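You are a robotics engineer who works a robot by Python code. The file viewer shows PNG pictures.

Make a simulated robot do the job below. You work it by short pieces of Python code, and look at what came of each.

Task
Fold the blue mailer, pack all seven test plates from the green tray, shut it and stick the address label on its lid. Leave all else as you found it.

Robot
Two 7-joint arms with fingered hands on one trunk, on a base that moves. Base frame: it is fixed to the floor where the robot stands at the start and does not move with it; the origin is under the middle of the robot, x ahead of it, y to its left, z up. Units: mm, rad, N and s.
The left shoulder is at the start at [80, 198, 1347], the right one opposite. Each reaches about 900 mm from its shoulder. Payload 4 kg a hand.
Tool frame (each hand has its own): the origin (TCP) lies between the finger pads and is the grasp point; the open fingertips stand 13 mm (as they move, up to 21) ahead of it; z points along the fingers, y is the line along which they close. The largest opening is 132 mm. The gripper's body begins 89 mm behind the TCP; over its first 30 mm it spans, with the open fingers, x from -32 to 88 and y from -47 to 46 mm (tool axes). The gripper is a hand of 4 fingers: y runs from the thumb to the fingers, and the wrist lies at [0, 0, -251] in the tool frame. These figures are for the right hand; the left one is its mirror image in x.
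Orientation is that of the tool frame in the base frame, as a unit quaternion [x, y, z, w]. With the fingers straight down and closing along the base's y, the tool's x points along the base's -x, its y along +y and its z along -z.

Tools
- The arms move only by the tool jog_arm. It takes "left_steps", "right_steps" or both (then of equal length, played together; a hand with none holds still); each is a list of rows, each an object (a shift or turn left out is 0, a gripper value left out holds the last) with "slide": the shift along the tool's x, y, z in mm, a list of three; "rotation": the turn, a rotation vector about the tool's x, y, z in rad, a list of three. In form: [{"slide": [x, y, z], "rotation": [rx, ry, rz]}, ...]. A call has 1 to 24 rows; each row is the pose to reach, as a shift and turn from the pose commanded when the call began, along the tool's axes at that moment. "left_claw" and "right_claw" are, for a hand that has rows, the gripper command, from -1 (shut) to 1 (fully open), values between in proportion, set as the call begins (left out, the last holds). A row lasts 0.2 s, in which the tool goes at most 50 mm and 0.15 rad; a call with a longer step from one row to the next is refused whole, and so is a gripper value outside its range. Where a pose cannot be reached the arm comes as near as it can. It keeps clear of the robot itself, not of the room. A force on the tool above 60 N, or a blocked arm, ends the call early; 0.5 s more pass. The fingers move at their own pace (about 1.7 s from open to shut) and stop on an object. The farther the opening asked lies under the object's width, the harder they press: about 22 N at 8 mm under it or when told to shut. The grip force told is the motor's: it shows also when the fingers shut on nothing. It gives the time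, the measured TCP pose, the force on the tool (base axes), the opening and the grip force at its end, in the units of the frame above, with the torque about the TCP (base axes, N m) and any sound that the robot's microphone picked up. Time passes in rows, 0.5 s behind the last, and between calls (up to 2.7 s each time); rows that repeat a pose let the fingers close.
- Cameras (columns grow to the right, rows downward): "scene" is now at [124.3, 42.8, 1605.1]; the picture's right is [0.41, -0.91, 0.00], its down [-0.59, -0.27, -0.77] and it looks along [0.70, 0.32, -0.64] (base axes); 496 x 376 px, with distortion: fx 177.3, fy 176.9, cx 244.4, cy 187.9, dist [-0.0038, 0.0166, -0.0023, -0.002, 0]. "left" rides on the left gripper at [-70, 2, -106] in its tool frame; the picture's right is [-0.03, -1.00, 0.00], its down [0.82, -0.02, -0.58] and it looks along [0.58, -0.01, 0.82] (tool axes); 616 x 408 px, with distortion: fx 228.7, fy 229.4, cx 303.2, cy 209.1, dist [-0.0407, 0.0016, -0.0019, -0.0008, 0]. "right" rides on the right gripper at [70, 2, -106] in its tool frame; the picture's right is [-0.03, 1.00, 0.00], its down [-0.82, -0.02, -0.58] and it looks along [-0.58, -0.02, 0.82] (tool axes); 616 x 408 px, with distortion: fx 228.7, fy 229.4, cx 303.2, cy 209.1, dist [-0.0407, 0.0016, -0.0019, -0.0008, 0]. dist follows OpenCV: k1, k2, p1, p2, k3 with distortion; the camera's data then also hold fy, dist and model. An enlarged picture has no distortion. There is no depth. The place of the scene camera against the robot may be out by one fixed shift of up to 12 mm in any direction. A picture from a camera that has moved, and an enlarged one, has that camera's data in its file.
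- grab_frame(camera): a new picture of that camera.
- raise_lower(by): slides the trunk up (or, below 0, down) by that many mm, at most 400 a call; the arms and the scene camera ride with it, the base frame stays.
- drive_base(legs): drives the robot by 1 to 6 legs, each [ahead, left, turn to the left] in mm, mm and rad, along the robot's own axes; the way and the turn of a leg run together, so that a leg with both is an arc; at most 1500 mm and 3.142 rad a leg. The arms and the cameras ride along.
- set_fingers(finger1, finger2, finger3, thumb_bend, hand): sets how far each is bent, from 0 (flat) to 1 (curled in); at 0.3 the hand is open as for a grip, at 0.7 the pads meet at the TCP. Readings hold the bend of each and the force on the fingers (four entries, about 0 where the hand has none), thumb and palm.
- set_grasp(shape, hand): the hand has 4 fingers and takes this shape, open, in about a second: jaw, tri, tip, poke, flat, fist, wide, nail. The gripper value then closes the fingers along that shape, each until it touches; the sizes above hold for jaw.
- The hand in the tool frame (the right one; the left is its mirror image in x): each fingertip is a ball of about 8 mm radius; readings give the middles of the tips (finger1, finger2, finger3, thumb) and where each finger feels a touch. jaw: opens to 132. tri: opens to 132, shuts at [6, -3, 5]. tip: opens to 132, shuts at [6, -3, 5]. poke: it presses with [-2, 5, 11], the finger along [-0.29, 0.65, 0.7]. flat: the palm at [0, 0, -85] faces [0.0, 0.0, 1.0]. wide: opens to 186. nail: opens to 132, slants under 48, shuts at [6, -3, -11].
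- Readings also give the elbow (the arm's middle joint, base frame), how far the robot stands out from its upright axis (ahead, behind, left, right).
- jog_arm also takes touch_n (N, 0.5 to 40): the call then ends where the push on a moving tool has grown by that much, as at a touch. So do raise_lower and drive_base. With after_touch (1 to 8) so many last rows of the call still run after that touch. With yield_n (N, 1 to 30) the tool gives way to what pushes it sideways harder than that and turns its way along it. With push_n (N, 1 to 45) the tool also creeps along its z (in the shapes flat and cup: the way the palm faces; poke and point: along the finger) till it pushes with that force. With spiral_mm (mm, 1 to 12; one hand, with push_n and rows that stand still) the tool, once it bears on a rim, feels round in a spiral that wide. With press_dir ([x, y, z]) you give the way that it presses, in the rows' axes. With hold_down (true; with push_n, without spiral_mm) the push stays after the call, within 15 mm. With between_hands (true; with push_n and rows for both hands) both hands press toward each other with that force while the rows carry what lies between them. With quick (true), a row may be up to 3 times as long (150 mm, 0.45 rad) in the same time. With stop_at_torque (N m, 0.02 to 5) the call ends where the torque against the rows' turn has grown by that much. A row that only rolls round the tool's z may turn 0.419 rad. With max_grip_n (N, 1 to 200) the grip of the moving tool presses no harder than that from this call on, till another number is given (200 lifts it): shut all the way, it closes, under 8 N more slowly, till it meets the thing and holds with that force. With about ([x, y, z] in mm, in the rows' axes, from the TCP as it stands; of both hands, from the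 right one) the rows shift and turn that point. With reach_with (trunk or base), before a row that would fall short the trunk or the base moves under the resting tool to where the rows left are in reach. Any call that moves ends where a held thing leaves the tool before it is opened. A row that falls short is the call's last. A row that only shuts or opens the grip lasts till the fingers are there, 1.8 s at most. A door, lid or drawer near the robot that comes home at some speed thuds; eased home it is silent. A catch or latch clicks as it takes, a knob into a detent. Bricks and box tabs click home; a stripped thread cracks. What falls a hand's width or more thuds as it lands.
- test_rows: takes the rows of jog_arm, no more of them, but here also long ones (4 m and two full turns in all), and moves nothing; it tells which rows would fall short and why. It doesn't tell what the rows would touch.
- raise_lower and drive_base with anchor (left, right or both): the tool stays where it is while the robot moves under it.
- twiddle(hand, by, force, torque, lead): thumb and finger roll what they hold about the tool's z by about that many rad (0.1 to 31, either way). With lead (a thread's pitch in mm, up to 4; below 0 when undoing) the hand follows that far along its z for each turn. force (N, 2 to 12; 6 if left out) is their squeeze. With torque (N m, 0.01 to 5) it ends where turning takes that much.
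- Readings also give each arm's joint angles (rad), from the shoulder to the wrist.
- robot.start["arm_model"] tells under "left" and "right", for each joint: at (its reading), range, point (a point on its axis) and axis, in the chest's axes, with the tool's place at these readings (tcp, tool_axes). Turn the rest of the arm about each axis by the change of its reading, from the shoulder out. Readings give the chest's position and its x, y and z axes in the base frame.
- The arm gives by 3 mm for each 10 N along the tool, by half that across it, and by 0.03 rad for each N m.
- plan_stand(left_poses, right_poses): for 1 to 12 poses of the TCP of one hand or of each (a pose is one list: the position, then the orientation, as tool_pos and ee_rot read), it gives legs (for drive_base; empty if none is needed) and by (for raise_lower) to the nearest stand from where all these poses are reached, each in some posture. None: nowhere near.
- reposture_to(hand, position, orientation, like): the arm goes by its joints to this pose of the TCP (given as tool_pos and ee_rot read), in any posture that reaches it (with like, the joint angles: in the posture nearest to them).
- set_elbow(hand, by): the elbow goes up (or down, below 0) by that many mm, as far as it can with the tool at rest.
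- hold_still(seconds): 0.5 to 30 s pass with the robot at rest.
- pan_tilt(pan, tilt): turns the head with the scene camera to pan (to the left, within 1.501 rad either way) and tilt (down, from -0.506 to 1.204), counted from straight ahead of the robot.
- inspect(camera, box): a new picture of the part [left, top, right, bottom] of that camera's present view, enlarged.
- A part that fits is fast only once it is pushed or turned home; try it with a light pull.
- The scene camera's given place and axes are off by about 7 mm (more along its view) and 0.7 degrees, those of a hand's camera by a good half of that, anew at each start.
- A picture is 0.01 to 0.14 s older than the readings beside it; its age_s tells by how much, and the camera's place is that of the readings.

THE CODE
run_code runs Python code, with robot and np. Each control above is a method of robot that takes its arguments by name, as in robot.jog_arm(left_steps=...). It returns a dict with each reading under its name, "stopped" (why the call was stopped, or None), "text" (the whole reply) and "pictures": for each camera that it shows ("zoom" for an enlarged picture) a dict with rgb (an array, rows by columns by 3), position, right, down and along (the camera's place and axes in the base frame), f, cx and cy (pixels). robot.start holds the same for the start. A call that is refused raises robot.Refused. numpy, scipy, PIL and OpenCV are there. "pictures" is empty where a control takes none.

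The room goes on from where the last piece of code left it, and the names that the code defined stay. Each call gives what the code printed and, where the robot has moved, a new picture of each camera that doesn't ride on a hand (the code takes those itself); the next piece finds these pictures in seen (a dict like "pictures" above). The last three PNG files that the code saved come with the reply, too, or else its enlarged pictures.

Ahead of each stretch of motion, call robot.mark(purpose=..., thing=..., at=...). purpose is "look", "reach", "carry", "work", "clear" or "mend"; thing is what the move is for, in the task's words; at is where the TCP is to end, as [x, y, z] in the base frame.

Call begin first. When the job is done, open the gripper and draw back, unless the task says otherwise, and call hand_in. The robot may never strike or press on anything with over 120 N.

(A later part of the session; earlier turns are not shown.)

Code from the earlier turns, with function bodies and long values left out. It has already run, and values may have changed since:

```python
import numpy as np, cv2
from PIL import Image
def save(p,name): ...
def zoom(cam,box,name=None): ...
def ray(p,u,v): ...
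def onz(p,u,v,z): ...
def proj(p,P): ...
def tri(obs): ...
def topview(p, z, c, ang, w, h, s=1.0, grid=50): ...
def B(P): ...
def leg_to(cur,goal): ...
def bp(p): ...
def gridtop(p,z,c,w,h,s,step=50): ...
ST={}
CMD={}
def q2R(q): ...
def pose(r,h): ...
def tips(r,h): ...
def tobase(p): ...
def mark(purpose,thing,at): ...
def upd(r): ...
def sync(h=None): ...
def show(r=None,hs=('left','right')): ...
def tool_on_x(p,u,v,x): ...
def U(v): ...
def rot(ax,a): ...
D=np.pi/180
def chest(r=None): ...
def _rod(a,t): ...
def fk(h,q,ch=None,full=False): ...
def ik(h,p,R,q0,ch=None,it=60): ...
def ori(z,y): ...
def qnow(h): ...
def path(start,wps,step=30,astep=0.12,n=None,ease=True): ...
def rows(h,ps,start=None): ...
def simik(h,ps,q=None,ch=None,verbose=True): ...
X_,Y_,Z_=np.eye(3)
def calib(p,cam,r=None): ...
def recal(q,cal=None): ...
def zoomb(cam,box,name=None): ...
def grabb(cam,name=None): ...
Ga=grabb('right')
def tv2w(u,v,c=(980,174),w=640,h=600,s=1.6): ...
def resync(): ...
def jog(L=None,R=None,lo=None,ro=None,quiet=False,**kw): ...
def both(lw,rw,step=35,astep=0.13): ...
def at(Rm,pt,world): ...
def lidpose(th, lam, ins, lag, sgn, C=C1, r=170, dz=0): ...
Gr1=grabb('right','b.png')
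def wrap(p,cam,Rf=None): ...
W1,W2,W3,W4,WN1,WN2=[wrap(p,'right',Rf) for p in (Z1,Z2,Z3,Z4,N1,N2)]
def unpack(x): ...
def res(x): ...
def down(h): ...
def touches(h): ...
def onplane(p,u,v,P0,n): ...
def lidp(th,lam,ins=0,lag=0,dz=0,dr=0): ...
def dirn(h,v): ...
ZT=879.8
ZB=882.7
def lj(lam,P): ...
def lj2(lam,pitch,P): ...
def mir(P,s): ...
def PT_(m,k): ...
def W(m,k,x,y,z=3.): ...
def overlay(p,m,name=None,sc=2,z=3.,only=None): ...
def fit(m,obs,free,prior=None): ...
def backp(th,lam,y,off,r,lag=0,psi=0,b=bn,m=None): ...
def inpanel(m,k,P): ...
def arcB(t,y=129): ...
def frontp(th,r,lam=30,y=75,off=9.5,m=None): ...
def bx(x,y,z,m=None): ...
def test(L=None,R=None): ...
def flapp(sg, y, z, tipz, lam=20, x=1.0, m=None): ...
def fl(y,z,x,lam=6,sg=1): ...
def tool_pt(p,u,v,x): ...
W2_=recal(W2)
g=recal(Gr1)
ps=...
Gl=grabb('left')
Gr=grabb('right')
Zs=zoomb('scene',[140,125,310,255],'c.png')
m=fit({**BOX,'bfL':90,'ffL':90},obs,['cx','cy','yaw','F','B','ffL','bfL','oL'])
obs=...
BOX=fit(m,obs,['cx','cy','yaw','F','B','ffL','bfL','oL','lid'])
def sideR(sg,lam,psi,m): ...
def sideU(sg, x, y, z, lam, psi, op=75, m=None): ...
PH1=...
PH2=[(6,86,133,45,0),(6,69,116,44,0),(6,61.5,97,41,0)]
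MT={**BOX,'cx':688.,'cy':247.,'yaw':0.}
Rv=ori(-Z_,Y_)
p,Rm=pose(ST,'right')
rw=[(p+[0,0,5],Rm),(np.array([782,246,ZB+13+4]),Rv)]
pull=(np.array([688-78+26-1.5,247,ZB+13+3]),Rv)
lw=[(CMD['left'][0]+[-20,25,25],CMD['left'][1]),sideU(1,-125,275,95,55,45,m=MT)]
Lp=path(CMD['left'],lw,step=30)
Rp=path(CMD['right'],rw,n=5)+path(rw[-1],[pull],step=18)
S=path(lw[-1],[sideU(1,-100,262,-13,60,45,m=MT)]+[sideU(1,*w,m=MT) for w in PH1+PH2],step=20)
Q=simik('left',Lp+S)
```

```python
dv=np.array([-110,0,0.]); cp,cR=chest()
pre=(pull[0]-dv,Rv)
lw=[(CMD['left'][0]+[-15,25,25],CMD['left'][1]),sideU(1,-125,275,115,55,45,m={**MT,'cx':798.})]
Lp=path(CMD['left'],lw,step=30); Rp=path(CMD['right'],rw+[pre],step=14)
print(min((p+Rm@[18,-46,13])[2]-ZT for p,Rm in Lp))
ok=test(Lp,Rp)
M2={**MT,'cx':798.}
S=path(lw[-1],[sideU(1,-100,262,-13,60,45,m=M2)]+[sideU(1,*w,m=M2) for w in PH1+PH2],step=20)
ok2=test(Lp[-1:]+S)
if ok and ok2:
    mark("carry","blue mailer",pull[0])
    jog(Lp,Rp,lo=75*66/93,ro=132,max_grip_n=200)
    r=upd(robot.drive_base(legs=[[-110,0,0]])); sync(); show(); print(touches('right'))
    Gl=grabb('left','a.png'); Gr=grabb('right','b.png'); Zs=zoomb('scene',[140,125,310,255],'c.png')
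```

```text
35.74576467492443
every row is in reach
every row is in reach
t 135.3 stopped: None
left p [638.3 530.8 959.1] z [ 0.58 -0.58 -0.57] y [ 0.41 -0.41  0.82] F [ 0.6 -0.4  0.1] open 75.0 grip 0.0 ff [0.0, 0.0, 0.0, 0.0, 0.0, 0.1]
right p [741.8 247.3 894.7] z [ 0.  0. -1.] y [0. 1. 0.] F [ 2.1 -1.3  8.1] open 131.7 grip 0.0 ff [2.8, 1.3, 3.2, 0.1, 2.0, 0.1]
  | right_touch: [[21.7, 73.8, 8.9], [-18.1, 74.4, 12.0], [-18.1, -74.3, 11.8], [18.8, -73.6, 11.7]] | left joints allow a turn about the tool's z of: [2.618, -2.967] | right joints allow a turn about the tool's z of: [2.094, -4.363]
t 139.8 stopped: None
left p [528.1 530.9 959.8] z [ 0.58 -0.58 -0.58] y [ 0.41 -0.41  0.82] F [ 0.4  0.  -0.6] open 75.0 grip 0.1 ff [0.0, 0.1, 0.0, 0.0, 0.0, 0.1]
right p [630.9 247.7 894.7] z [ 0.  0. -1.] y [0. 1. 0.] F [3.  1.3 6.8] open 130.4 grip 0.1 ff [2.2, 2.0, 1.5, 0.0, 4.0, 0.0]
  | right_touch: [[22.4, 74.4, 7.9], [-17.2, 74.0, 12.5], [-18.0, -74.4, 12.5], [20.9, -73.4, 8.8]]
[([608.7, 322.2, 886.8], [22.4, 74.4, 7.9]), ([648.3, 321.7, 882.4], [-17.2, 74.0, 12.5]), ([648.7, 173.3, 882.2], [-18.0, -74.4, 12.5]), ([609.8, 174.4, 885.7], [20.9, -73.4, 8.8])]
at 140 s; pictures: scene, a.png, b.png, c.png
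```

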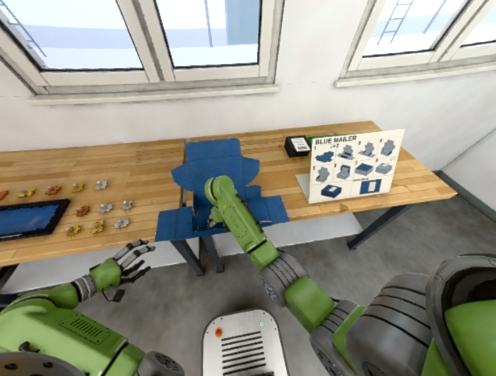

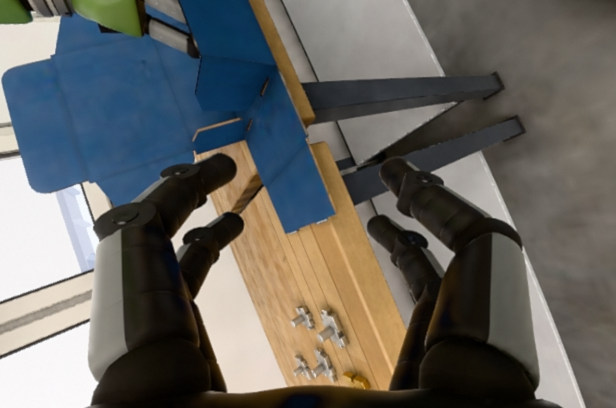

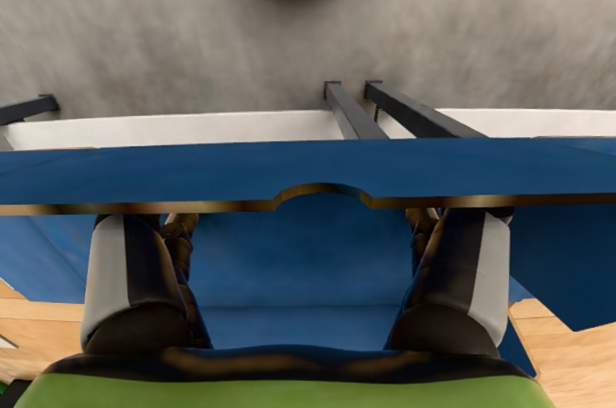

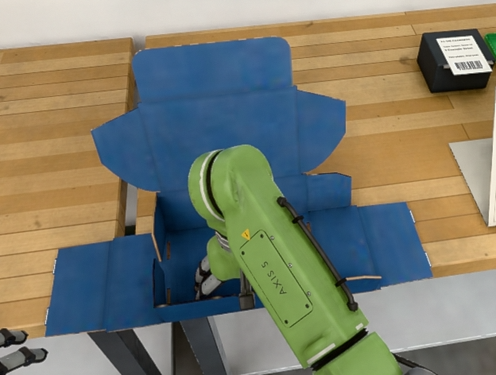

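```python
obs=[(Gl,'iL',(-73.6,286.5),(333,213)),(Gl,'iL',(73.6,286.5),(287,234)),(Gl,'F',(-159.8,117.5,0),(200,57)),(Gl,'ffL',(-141.5,191.5,1.5),(205,108)),
(Gr,'F',(-159.8,-11,0),(274,200)),(Gr,'F',(-159.8,11,0),(371,197)),(Gr,'iR',(73.6,-286.5),(27,301)),
(Zs,'iL',(73.6,286.5),(59,249)),(Zs,'iL',(-73.6,286.5),(45,336)),(Zs,'iR',(73.6,-286.5),(406,202)),(Zs,'iR',(-73.6,-286.5),(432,277)),(Zs,'wL',(282,180.3),(91,132)),(Zs,'wR',(282,-180.3),(346,102)),(Zs,'bfR',(141.5,-191.5),(351,177)),(Zs,'F',(-159.8,117.5,1.5),(154,307))]
BOX=fit({**BOX,'cx':683,'yaw':0},obs,['cx','cy','yaw','F','B','lid'])
overlay(Gl,BOX,'a.png'); overlay(Zs,BOX,'b.png')
print(onz(Gl,345,215,ZT),onz(Gl,312,146,ZT),onz(Gl,405,330,ZT))
```

```text
{'cx': 683.2, 'cy': 256.1, 'yaw': -0.0, 'F': 83.0, 'B': 72.7, 'lid': 3.2} res [-2, 0, -5, -1, 1, -2, 1, -1, 1, 0, 0, 1, 2, -2, -1, -1, 0, 1, 0, 0, 2, 1, 1, 0, 0, 0, 0, 0, 1, -1]
[601.60700852 549.73406066 879.8       ] [606.6100267  470.50521466 879.8       ] [586.05512718 669.93823488 879.8       ]
at 140 s; pictures: a.png, b.png
```

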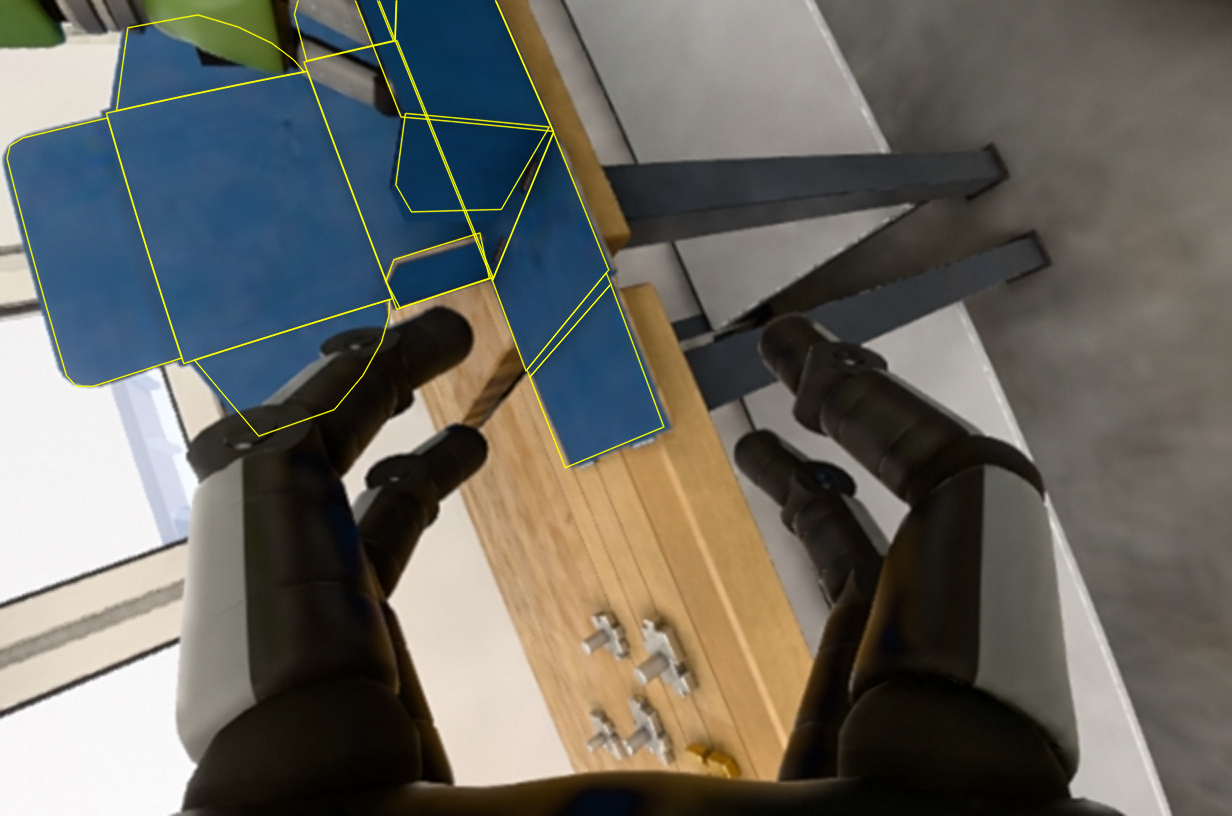

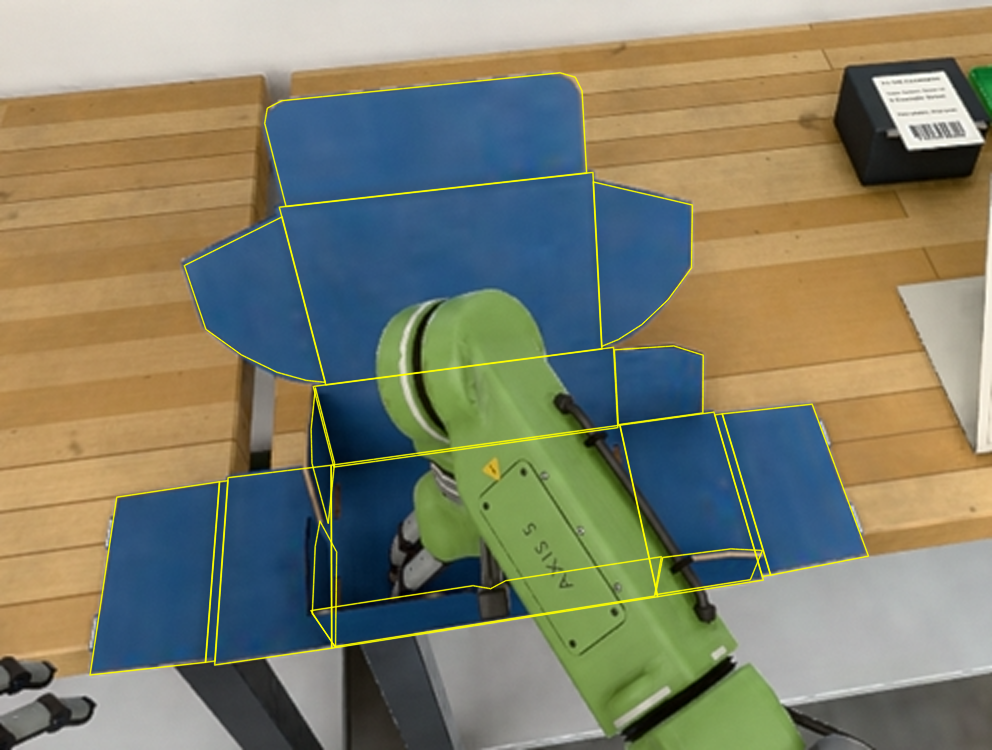

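```python
sync(); p,Rm=CMD['right']
rw=[(p+[5,0,7],Rv),(bx(3,-62,3+13+7),Rv),(bx(3,-62,3+13+2),Rv)]
PH1[0]=(-64,260,-13,60,45); PH1[1]=(-63,258,2,60,45); PH1[2]=(-59,254,20,60,45)
lw=[sideU(1,-112,268,30,58,45),sideU(1,-95,262,-13,60,45),sideU(1,*PH1[0])]
Lp=path(CMD['left'],lw,step=22); Rp=path(CMD['right'],rw,n=len(Lp))
if test(Lp,Rp):
    mark("reach","left side wall of the blue mailer",lw[-1][0])
    jog(Lp,Rp,ro=36)
    p,Rm=CMD['right']
    jog(R=[(p-[0,0,3],Rm)]*4,push_n=28,press_dir=down('right'),hold_down=True)
    print(np.array([inpanel(BOX,'base',t) for t in tips(ST,'left')]))
    Gl=grabb('left'); overlay(Gl,BOX,'a.png')
```

```text
every row is in reach
t 142.1 stopped: None
left p [586.3 522.3 829.9] z [ 0.61 -0.61 -0.5 ] y [ 0.35 -0.35  0.87] F [ 0.5 -0.2 -0.1] open 75.0 grip 0.1 ff [0.0, 0.1, 0.0, 0.0, 0.0, 0.0]
right p [685.2 193.9 898.5] z [ 0.  0. -1.] y [0. 1. 0.] F [0.3 0.3 0.1] open 33.0 grip 0.1 ff [0.0, 0.1, 0.1, 0.0, 0.0, 0.0]
  | left joints allow a turn about the tool's z of: [1.92, -4.363] | right joints allow a turn about the tool's z of: [2.094, -4.189]
t 143.4 stopped: None
right p [686.  195.5 897.4] z [ 0.01  0.   -1.  ] y [0. 1. 0.] F [-5.1 -2.6 28.7] open 37.8 grip 0.0 ff [9.1, 1.9, 4.7, 0.0, 12.9, 0.0]
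  | left_mean force: [-0.2, 0.13, 0.18] | right_mean force: [-3.56, -4.16, 24.6] | right_still pressing with: 28 | right_touch: [[21.1, 23.6, 14.1], [-15.3, 24.5, 14.0], [-15.8, -25.7, 13.9], [19.9, -29.7, 14.2]] | right joints allow a turn about the tool's z of: [2.094, -4.189]
[[ -94.5  235.5  -11.3]
 [ -68.7  260.6  -10.9]
 [-100.7  292.3  -90. ]
 [-126.   265.7  -90.8]]
at 143 s; pictures: scene, a.png
```

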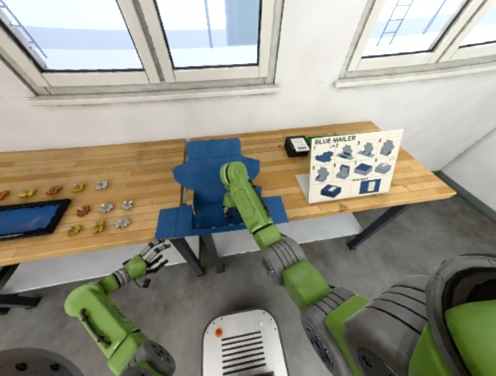

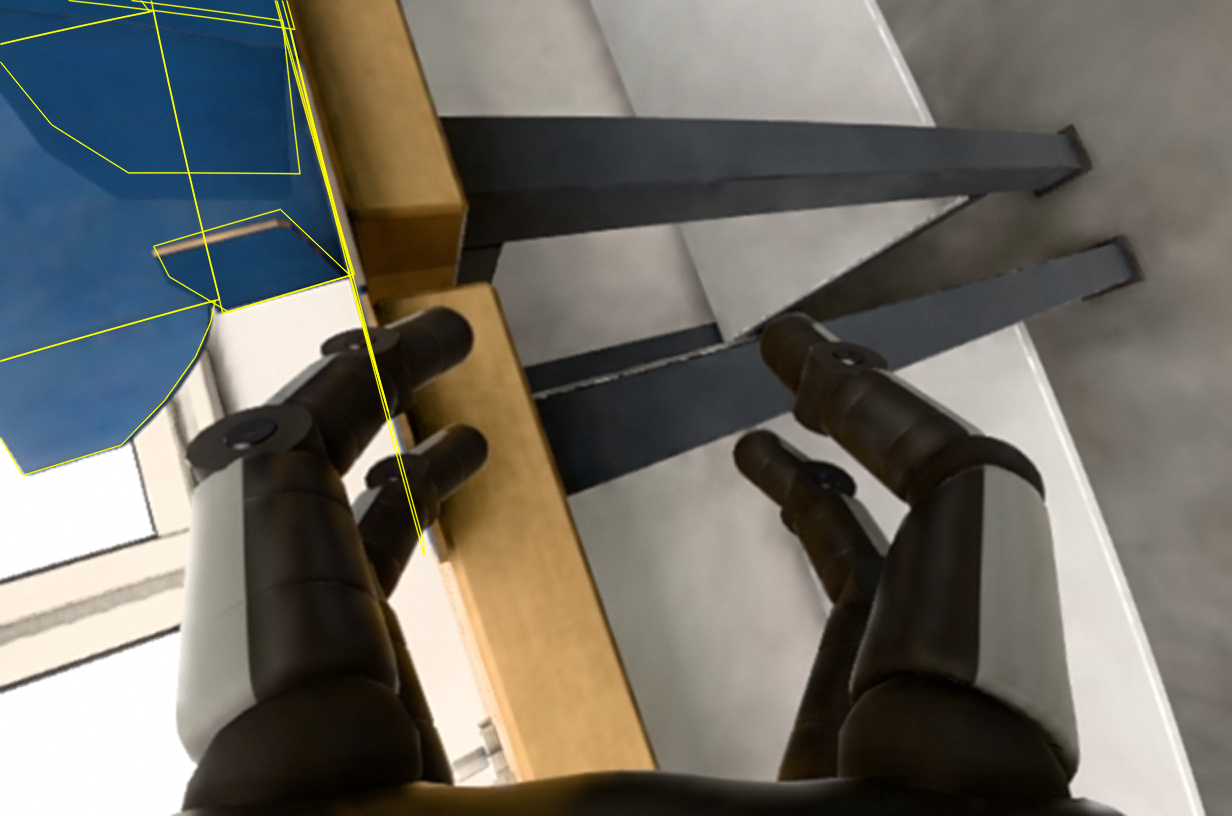

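```python
print(ST['left_fingertips'])
P1=[(-60,260,-11,60,45),(-59,258,2,60,45),(-55,254,20,60,45),(-52,246,45,60,45),(-47,232,72,60,45),(-40,214,96,58,40)]
ps=path(CMD['left'],[sideU(1,*w) for w in P1],step=13)
mark("work","left side wall of the blue mailer",bx(-12,117,25))
jog(L=ps); print(touches('left'))
Gl=grabb('left'); overlay(Gl,{**BOX,'oL':42,'sL':8,'iL':8},'a.png'); Gr=grabb('right','b.png');
```

```text
[[-18.2, 44.9, 4.7], [17.8, 45.4, 4.8], [17.4, -45.6, 4.9], [-19.3, -45.8, 6.1]]
t 146.8 stopped: None
left p [614.8 479.4 936.9] z [ 0.55 -0.65 -0.53] y [ 0.33 -0.41  0.85] F [0.5 1.3 0.2] open 75.5 grip 0.1 ff [0.0, 1.0, 0.0, 0.1, 0.0, 0.1]
  | left_touch: [-, [12.9, 63.2, -11.7], -, -] | right_still pressing with: 28 | right_touch: [[21.2, 25.2, 14.4], [-14.8, 27.7, 14.4], [-16.5, -26.1, 13.6], [22.5, -29.4, 14.1]] | left joints allow a turn about the tool's z of: [2.443, -3.316]
[None, ([639.4, 469.7, 996.9], [12.9, 63.2, -11.7]), None, None]
at 147 s; pictures: scene, a.png, b.png
```

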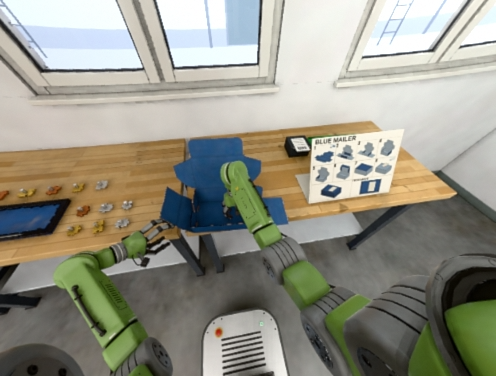

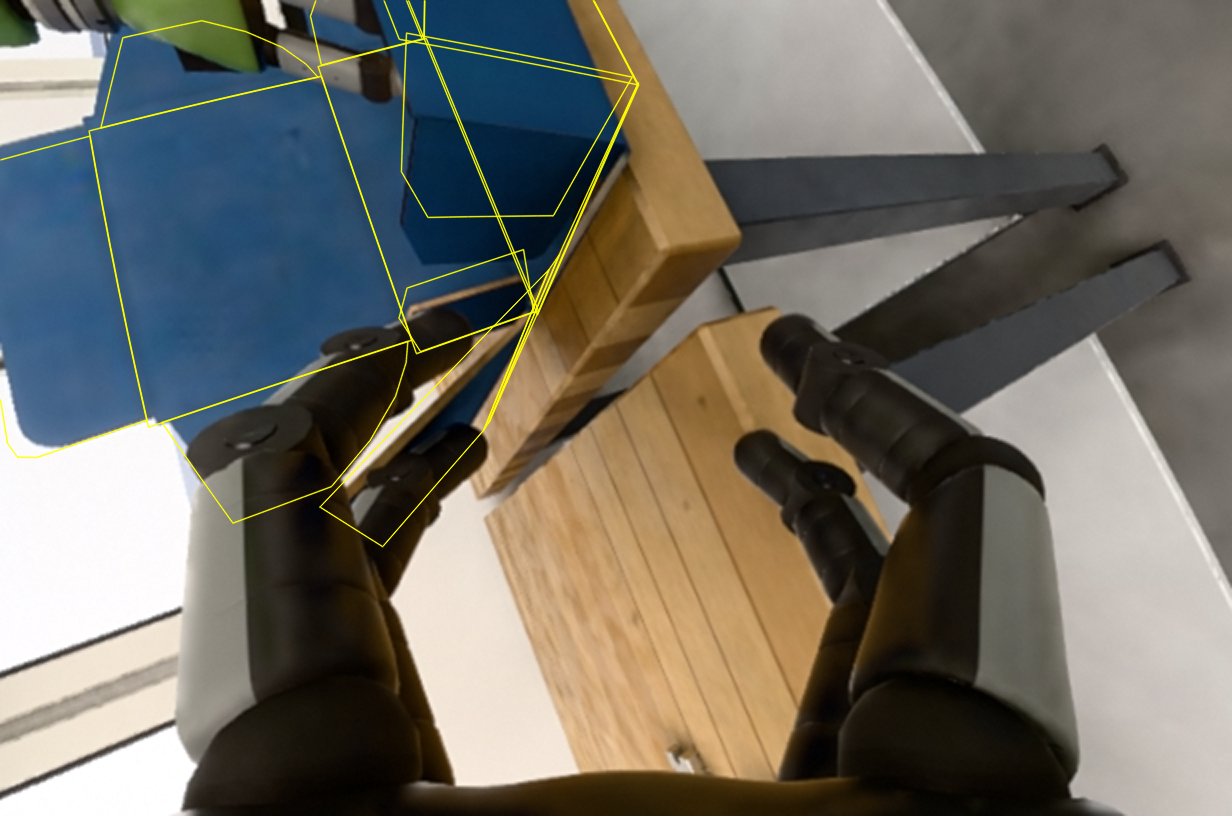

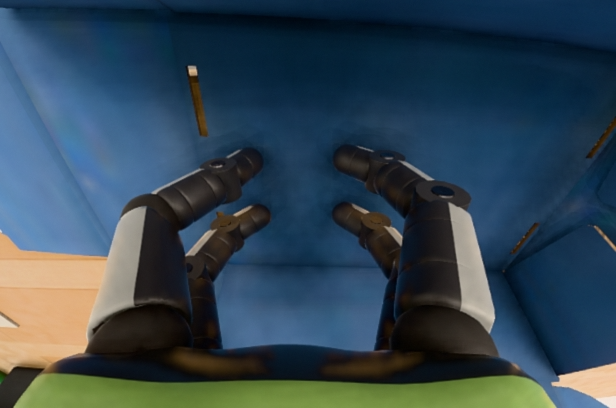

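```python
Zs=zoomb('scene',[140,125,310,255],'c.png')
obs=[(Gr,'base',(-57.4,-114.2),(192,67)),(Gr,'base',(-25.7,-114.2),(204,135)),(Gr,'base',(25.7,114.2),(536,224)),(Gr,'base',(57.4,114.2),(513,253)),(Gr,'base',(-25.7,114.2),(588,156)),(Gr,'iR',(73.6,-286.5),(20,250)),(Gr,'B',(160.5,112),(553,381)),
(Gl,'base',(-79.5,120,0),(313,76)),(Gl,'F',(-159.8,117.5,0),(207,58)),(Gl,'lid',(315.5,108.5),(77,210))]
BOX=fit({**BOX,'yaw':-6},obs,['cx','cy','yaw','F','B'])
print(inpanel(BOX,'base',touches('left')[1][0]),np.array([inpanel(BOX,'base',t) for t in tips(ST,'left')]),inpanel(BOX,'base',pose(ST,'right')[0]))
overlay(Gl,{**BOX,'oL':45,'sL':8,'iL':8},'a.png');
```

```text
{'cx': 695.5, 'cy': 259.8, 'yaw': -4.5, 'F': 79.5, 'B': 74.8} res [0, 0, 0, 0, 0, -3, -1, -1, -2, 0, 2, 0, -3, -3, 2, 2, 1, 0, -1, 1]
[-72.4 204.9 117.1] [[ -91.5  180.1   92.8]
 [ -65.5  205.    93.3]
 [ -98.9  239.1   15.8]
 [-124.5  212.8   14.8]] [ -1.3 -63.7  16.8]
at 147 s; pictures: c.png, a.png
```

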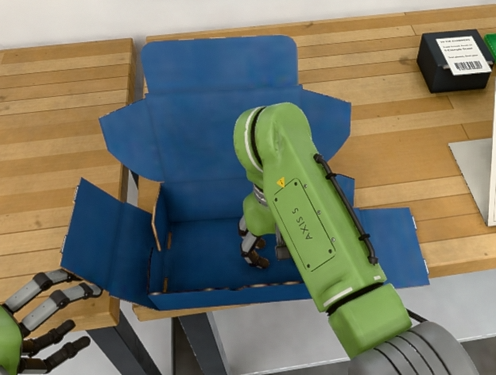

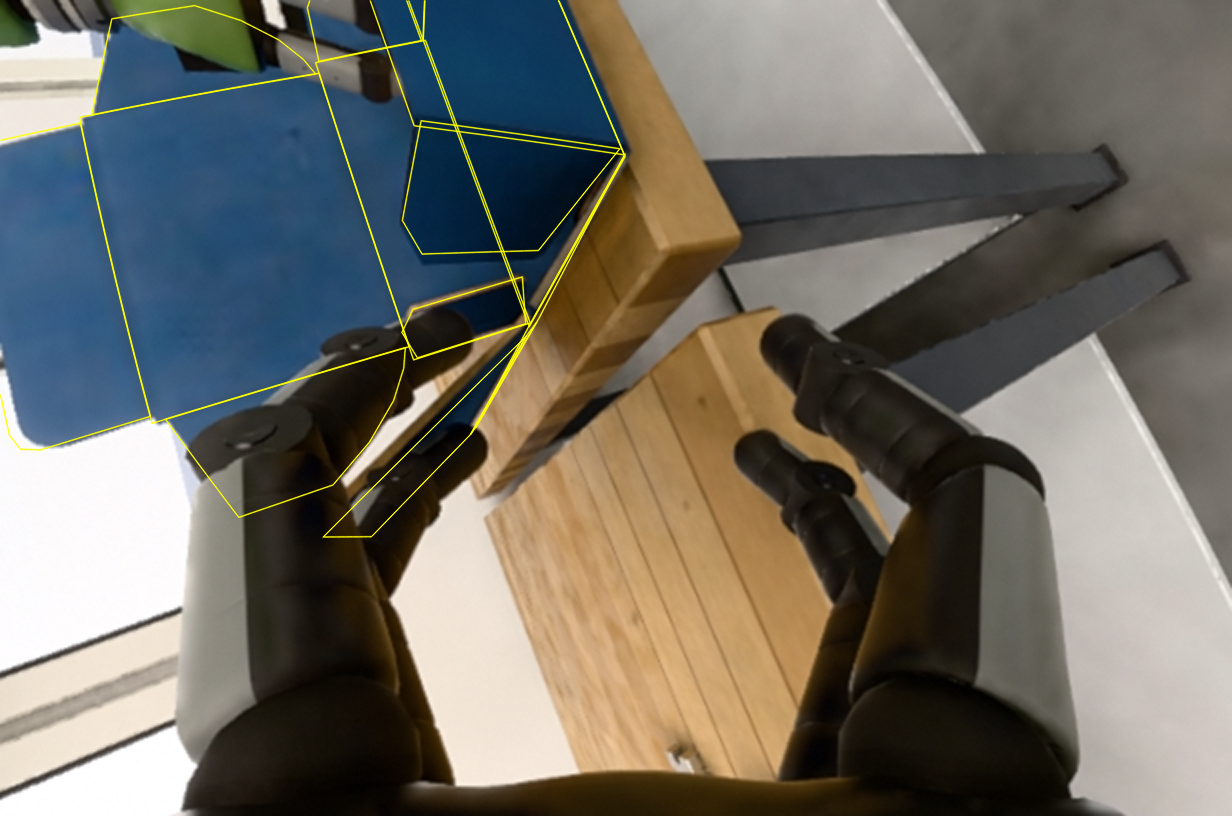

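```python
P2=[(-65,200,101,54,28),(-64,192,110,50,14),(-61,183,118,48,0),(-53,174,124,47,-5),(-35,160,131,46,-5),(-15,140,136,45,-3),(0,120,138,45,0),(6,102,137,45,0)]
ps=path(CMD['left'],[sideU(1,*w) for w in P2],step=13,astep=0.12)
if test(ps):
    jog(L=ps); print(touches('left'))
    Gl=grabb('left'); Gr=grabb('right'); m={**BOX,'oL':88,'sL':14,'iL':14}
    overlay(Gl,m,'a.png'); overlay(Gr,m,'b.png'); Zs=zoomb('scene',[140,125,310,255],'c.png')
```

```text
every row is in reach
t 150.8 stopped: None
left p [693.2 400.8 989.6] z [-0.06 -0.71 -0.7 ] y [-0.05 -0.7   0.71] F [0.9 2.2 0.7] open 74.9 grip 0.1 ff [0.9, 0.8, 0.1, 0.0, 0.0, 0.1]
  | left_touch: [[-20.0, 46.0, 13.6], [17.0, 45.4, 14.9], -, -] | right_still pressing with: 28 | right_touch: [[20.2, 24.3, 13.6], [-15.8, 25.5, 14.3], [-15.7, -26.3, 13.3], [20.6, -29.1, 14.3]] | left joints allow a turn about the tool's z of: [2.618, -4.014]
[([670.0, 360.4, 1012.8], [-20.0, 46.0, 13.6]), ([706.9, 357.1, 1011.4], [17.0, 45.4, 14.9]), None, None]
at 151 s; pictures: scene, a.png, b.png, c.png
```

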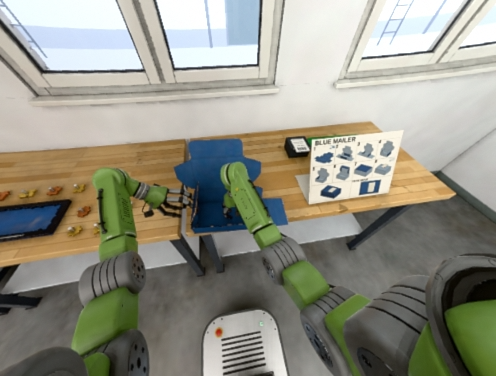

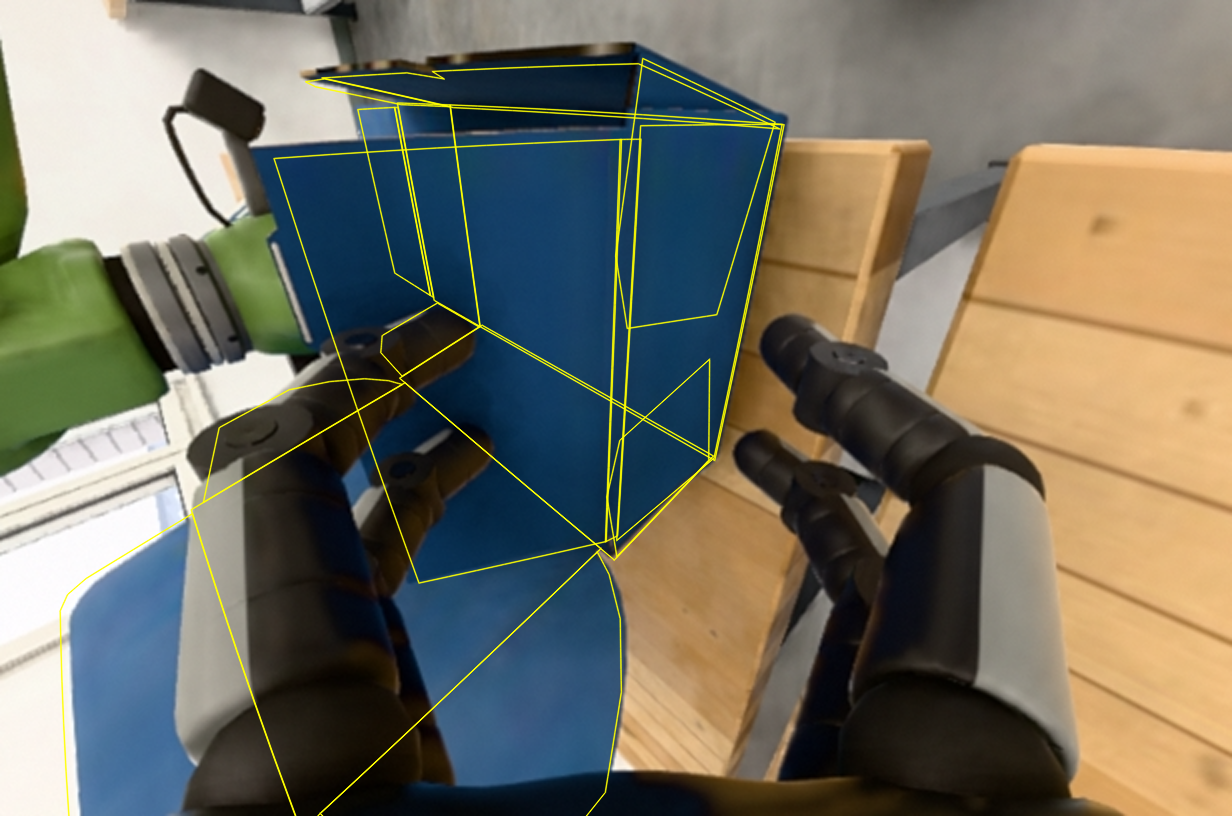

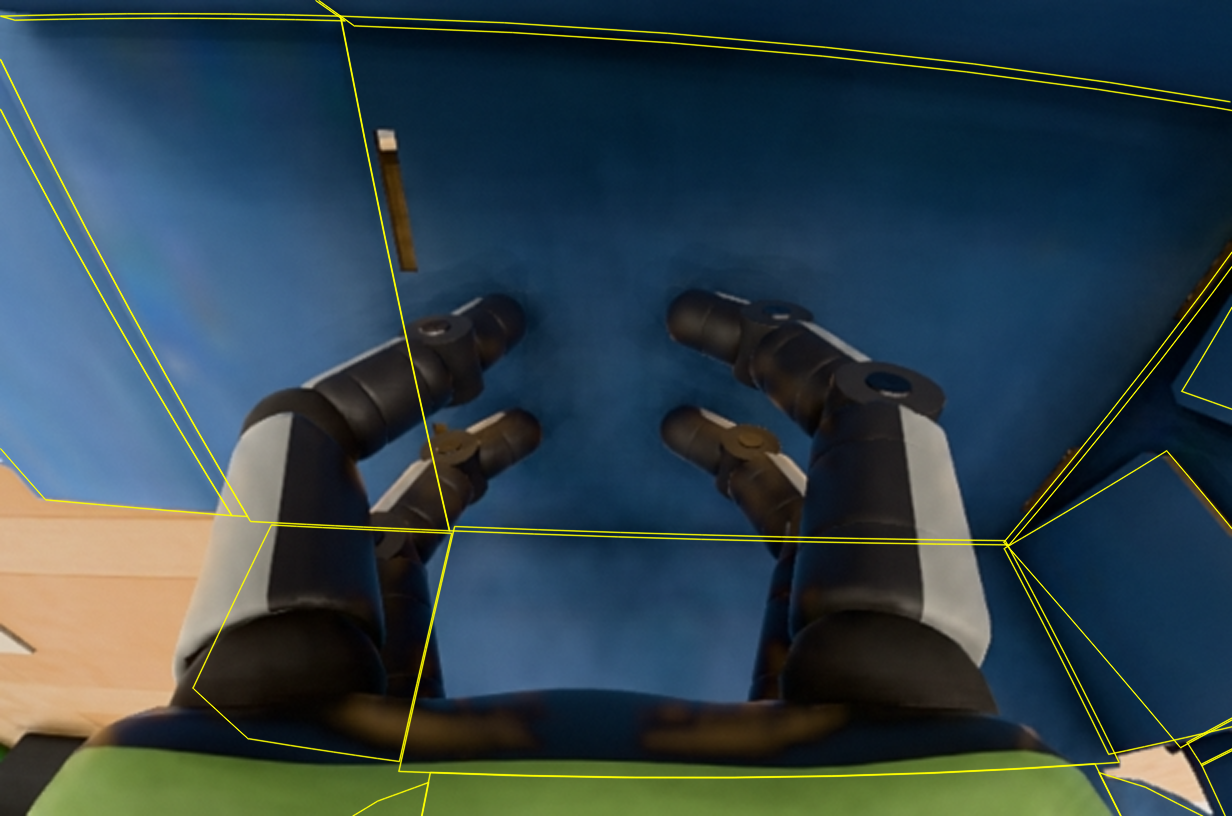

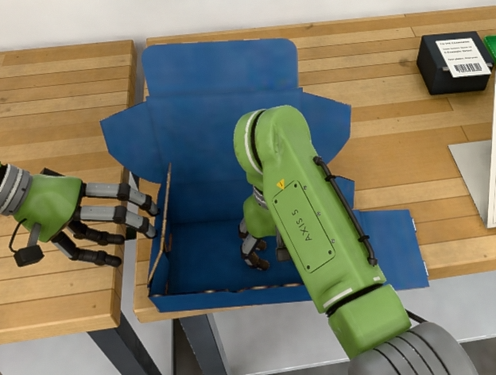

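```python
PH2=[(8,86,133,45,0),(10,69,116,44,0),(12,61.5,97,41,0)]
ps=path(CMD['left'],[sideU(1,*w) for w in PH2],step=10)
jog(L=ps); print(touches('left')); print(np.array([inpanel(BOX,'base',t) for t in tips(ST,'left')]))
Gl=grabb('left'); Gr=grabb('right'); m={**BOX,'oL':90,'sL':45,'iL':45}
overlay(Gl,m,'a.png'); overlay(Gr,m,'b.png'); Zs=zoomb('scene',[150,150,270,245],'c.png')
```

```text
t 152.7 stopped: None
left p [696.3 359.7 953.8] z [-0.05 -0.66 -0.75] y [-0.07 -0.74  0.66] F [0.  2.  3.2] open 75.5 grip 0.1 ff [2.1, 2.0, 0.0, 0.0, 0.1, 0.0]
  | left_touch: [[-18.9, 43.1, 11.2], [17.7, 42.7, 11.4], -, -] | right_still pressing with: 28 | right_touch: [[21.3, 26.3, 13.8], [-16.0, 26.1, 14.6], [-15.4, -25.2, 14.6], [20.0, -29.2, 13.3]] | left joints allow a turn about the tool's z of: [2.443, -4.014]
[([674.0, 321.8, 974.0], [-18.9, 43.1, 11.2]), ([710.5, 318.9, 973.7], [17.7, 42.7, 11.4]), None, None]
[[-24.9  62.7 100.9]
 [ 10.8  61.7 100.7]
 [ 10.7 130.4  40.1]
 [-26.  130.   38.9]]
at 153 s; pictures: scene, a.png, b.png, c.png
```

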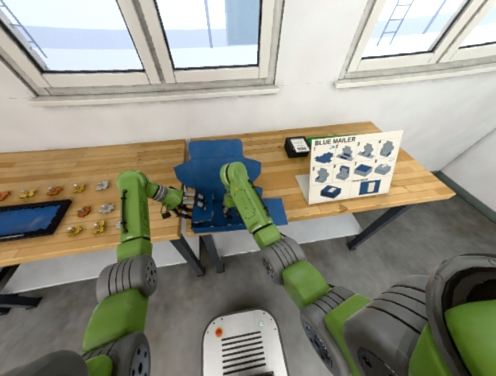

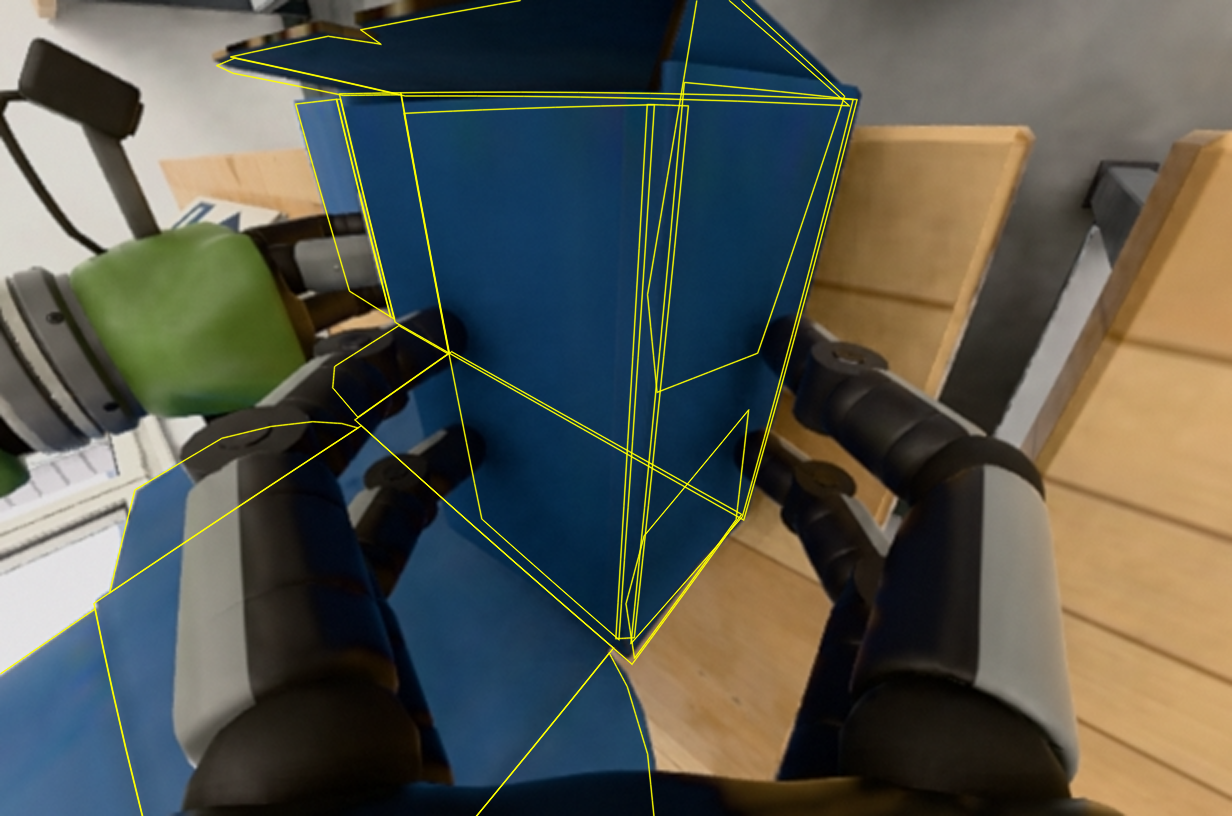

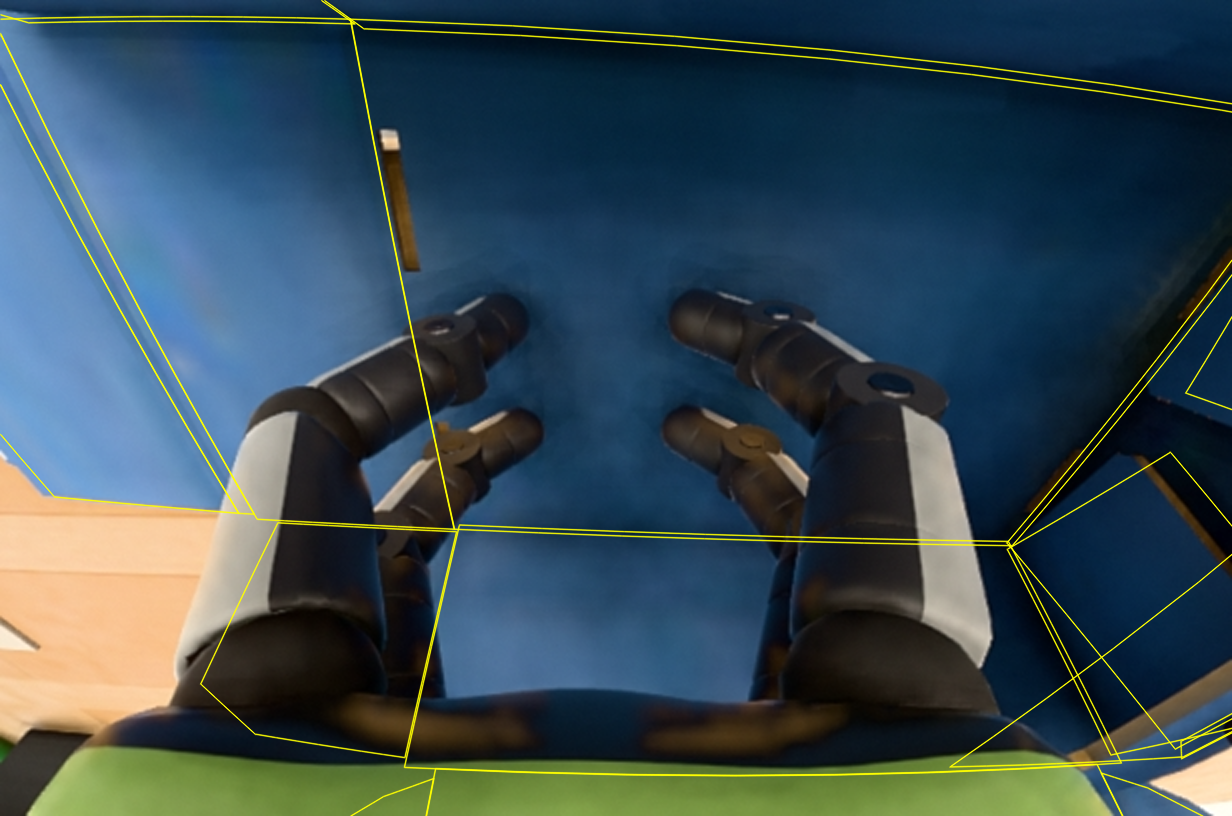

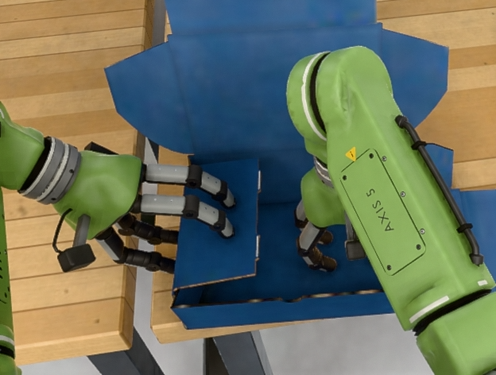

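```python
def sideM(sg,y,z,lam,x=-5,m=None):
    m=m or BOX
    return at(sideR(sg,lam,0,m),[0,0,5.5],bx(x,sg*y,z,m))
def rep(h): print(np.array([inpanel(BOX,'base',t) for t in tips(ST,h)]).tolist(),[None if t is None else inpanel(BOX,'base',t[0]).tolist() for t in (touches(h) or [])])
jog(L=path(CMD['left'],[sideM(1,95.5,56.5,31)],n=3,ease=False),lo=64*66/93); rep('left')
jog(L=path(CMD['left'],[sideM(1,99.5,45,18)],n=3,ease=False),lo=48*66/93); rep('left')
Gl=grabb('left'); Gr=grabb('right'); m={**BOX,'oL':90,'sL':67,'iL':67}
overlay(Gl,m,'a.png'); overlay(Gr,m,'b.png'); Zs=zoomb('scene',[150,150,270,245],'c.png')
```

```text
t 153.8 stopped: None
left p [700.3 359.1 948.7] z [-0.03 -0.53 -0.85] y [-0.08 -0.84  0.53] F [-0.8  2.8 13. ] open 64.6 grip 0.2 ff [6.4, 6.3, 0.0, 0.0, 0.0, 0.1]
  | left_touch: [[-19.3, 40.7, 11.0], [16.5, 40.8, 11.9], -, -] | right_still pressing with: 28 | right_touch: [[22.8, 26.3, 14.1], -, [-15.0, -24.4, 13.9], [21.8, -28.8, 13.5]] | left joints allow a turn about the tool's z of: [2.618, -4.014]
[[-21.2, 60.2, 87.2], [14.2, 61.8, 88.4], [15.5, 129.2, 44.1], [-21.8, 129.3, 44.0]] [[-22.6, 59.2, 80.9], [13.3, 58.5, 80.8], None, None]
t 155.0 stopped: None
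left p [699.7 360.4 947.9] z [-0.   -0.37 -0.93] y [-0.08 -0.93  0.37] F [ 1.8  4.2 38.2] open 56.2 grip 5.1 ff [20.0, 15.6, 0.5, 0.0, 0.3, 0.0]
  | left_touch: [[-22.2, 50.1, 11.6], [15.2, 48.2, 11.9], [17.7, -21.7, 6.5], [-18.5, -22.9, 6.8]] | right_still pressing with: 28 | right_touch: [[22.0, 26.0, 14.2], -, [-15.0, -26.3, 14.1], [20.3, -28.7, 14.7]] | left joints allow a turn about the tool's z of: [2.618, -4.014]
[[-22.1, 54.2, 82.7], [14.6, 55.0, 82.6], [14.8, 126.4, 54.6], [-22.7, 126.6, 53.0]] [[-26.1, 49.7, 75.2], [11.4, 51.5, 75.2], [14.3, 118.4, 54.5], [-21.8, 119.4, 52.9]]
at 155 s; pictures: scene, a.png, b.png, c.png
```

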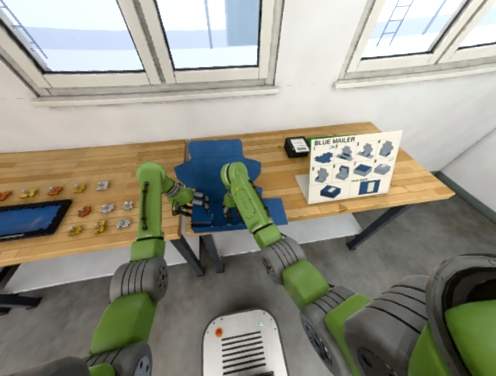

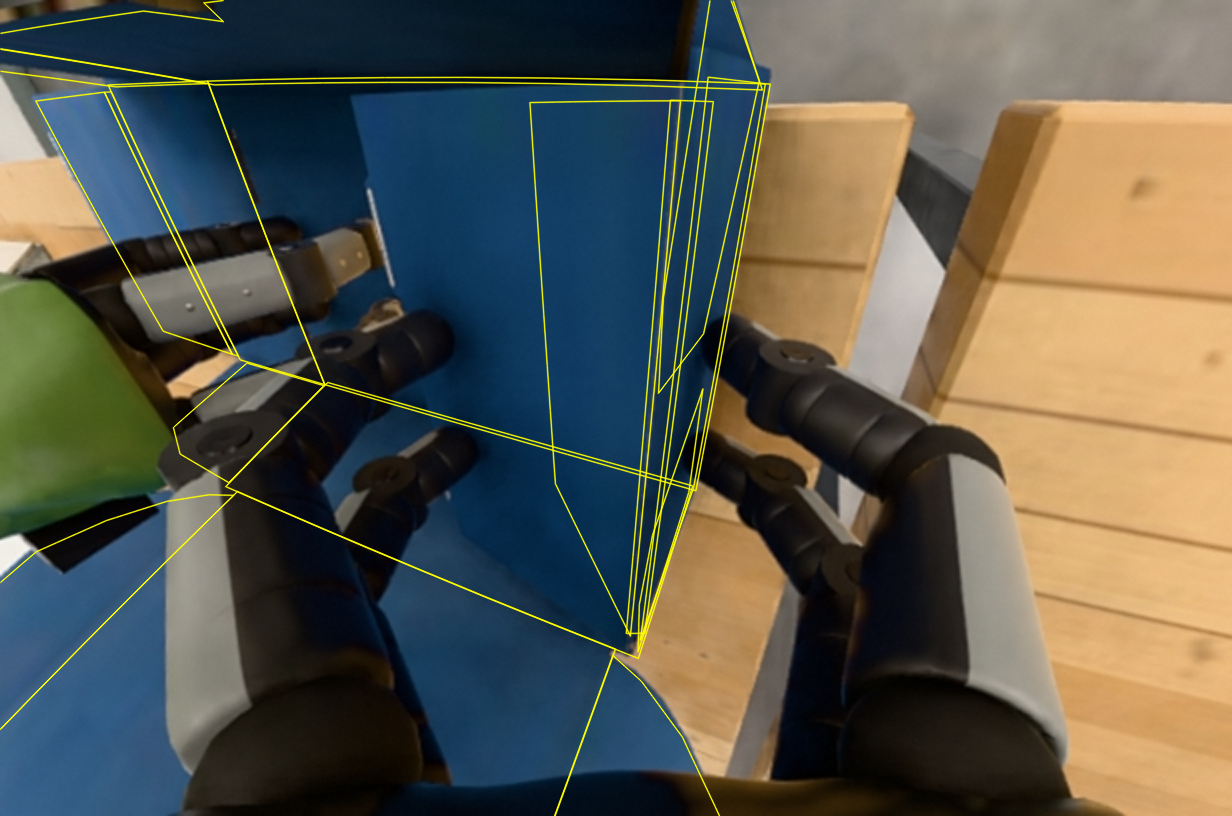

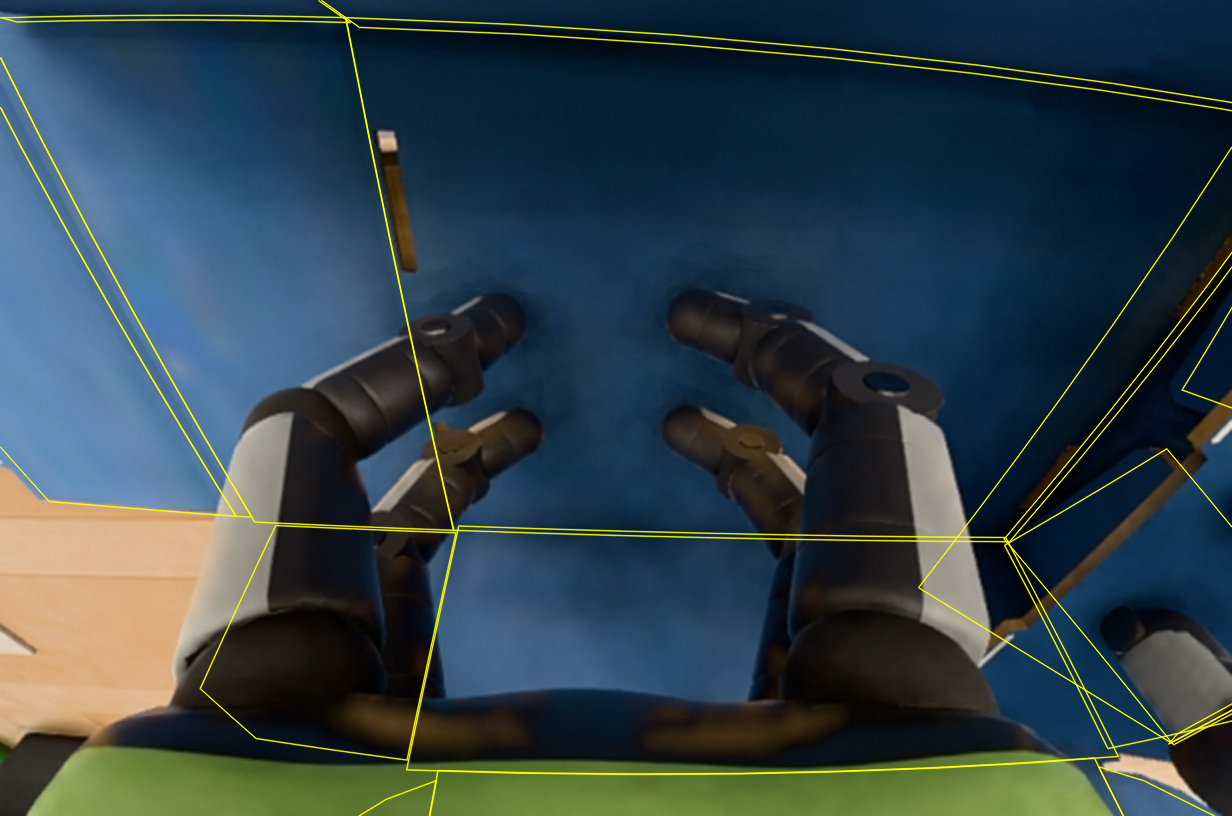

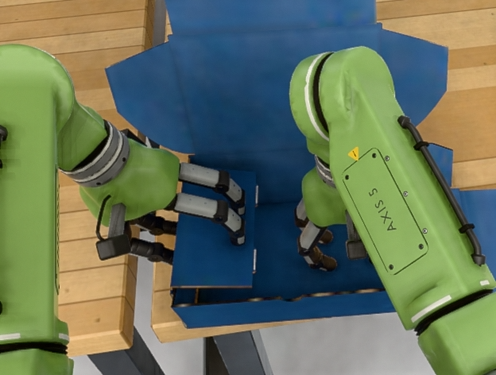

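```python
Gl_j,Gr_j=Gl,Gr
Zj1=zoomb('left',[290,0,400,90]); Zj2=zoomb('right',[480,150,616,330]); Zj3=zoomb('scene',[183,200,223,240]); Zj4=zoomb('left',[250,260,360,350])
Image.fromarray(np.hstack([Zj1['rgb'],Zj4['rgb']])).save('a.png'); save(Zj2,'b.png'); save(Zj3,'c.png')
mark("mend","left side wall of the blue mailer",bx(-5,96,66))
sync('left'); p,Rm=pose(ST,'left'); CMD['left']=sideM(1,99.5,45,18)
jog(L=[sideM(1,97,54,25),sideM(1,96,62,31)],lo=66*66/93); rep('left')
```

```text
t 155.9 stopped: None
left p [696.7 355.7 947.9] z [-0.04 -0.52 -0.85] y [-0.07 -0.85  0.52] F [ 1.7 -1.6  3.8] open 67.8 grip 0.1 ff [2.2, 2.5, 0.0, 0.0, 0.1, 0.0]
  | left_touch: [[-17.5, 39.4, 9.8], [18.1, 39.7, 10.8], -, -] | right_still pressing with: 28 | right_touch: [[20.1, 26.0, 14.1], -, [-17.1, -25.1, 13.9], [20.6, -28.2, 13.6]] | left joints allow a turn about the tool's z of: [2.618, -4.014]
[[-24.5, 56.1, 86.9], [10.9, 55.6, 87.0], [11.4, 128.3, 42.5], [-25.7, 128.0, 42.6]] [[-23.7, 57.0, 80.4], [11.9, 56.2, 79.8], None, None]
at 156 s; pictures: scene, a.png, b.png, c.png
```

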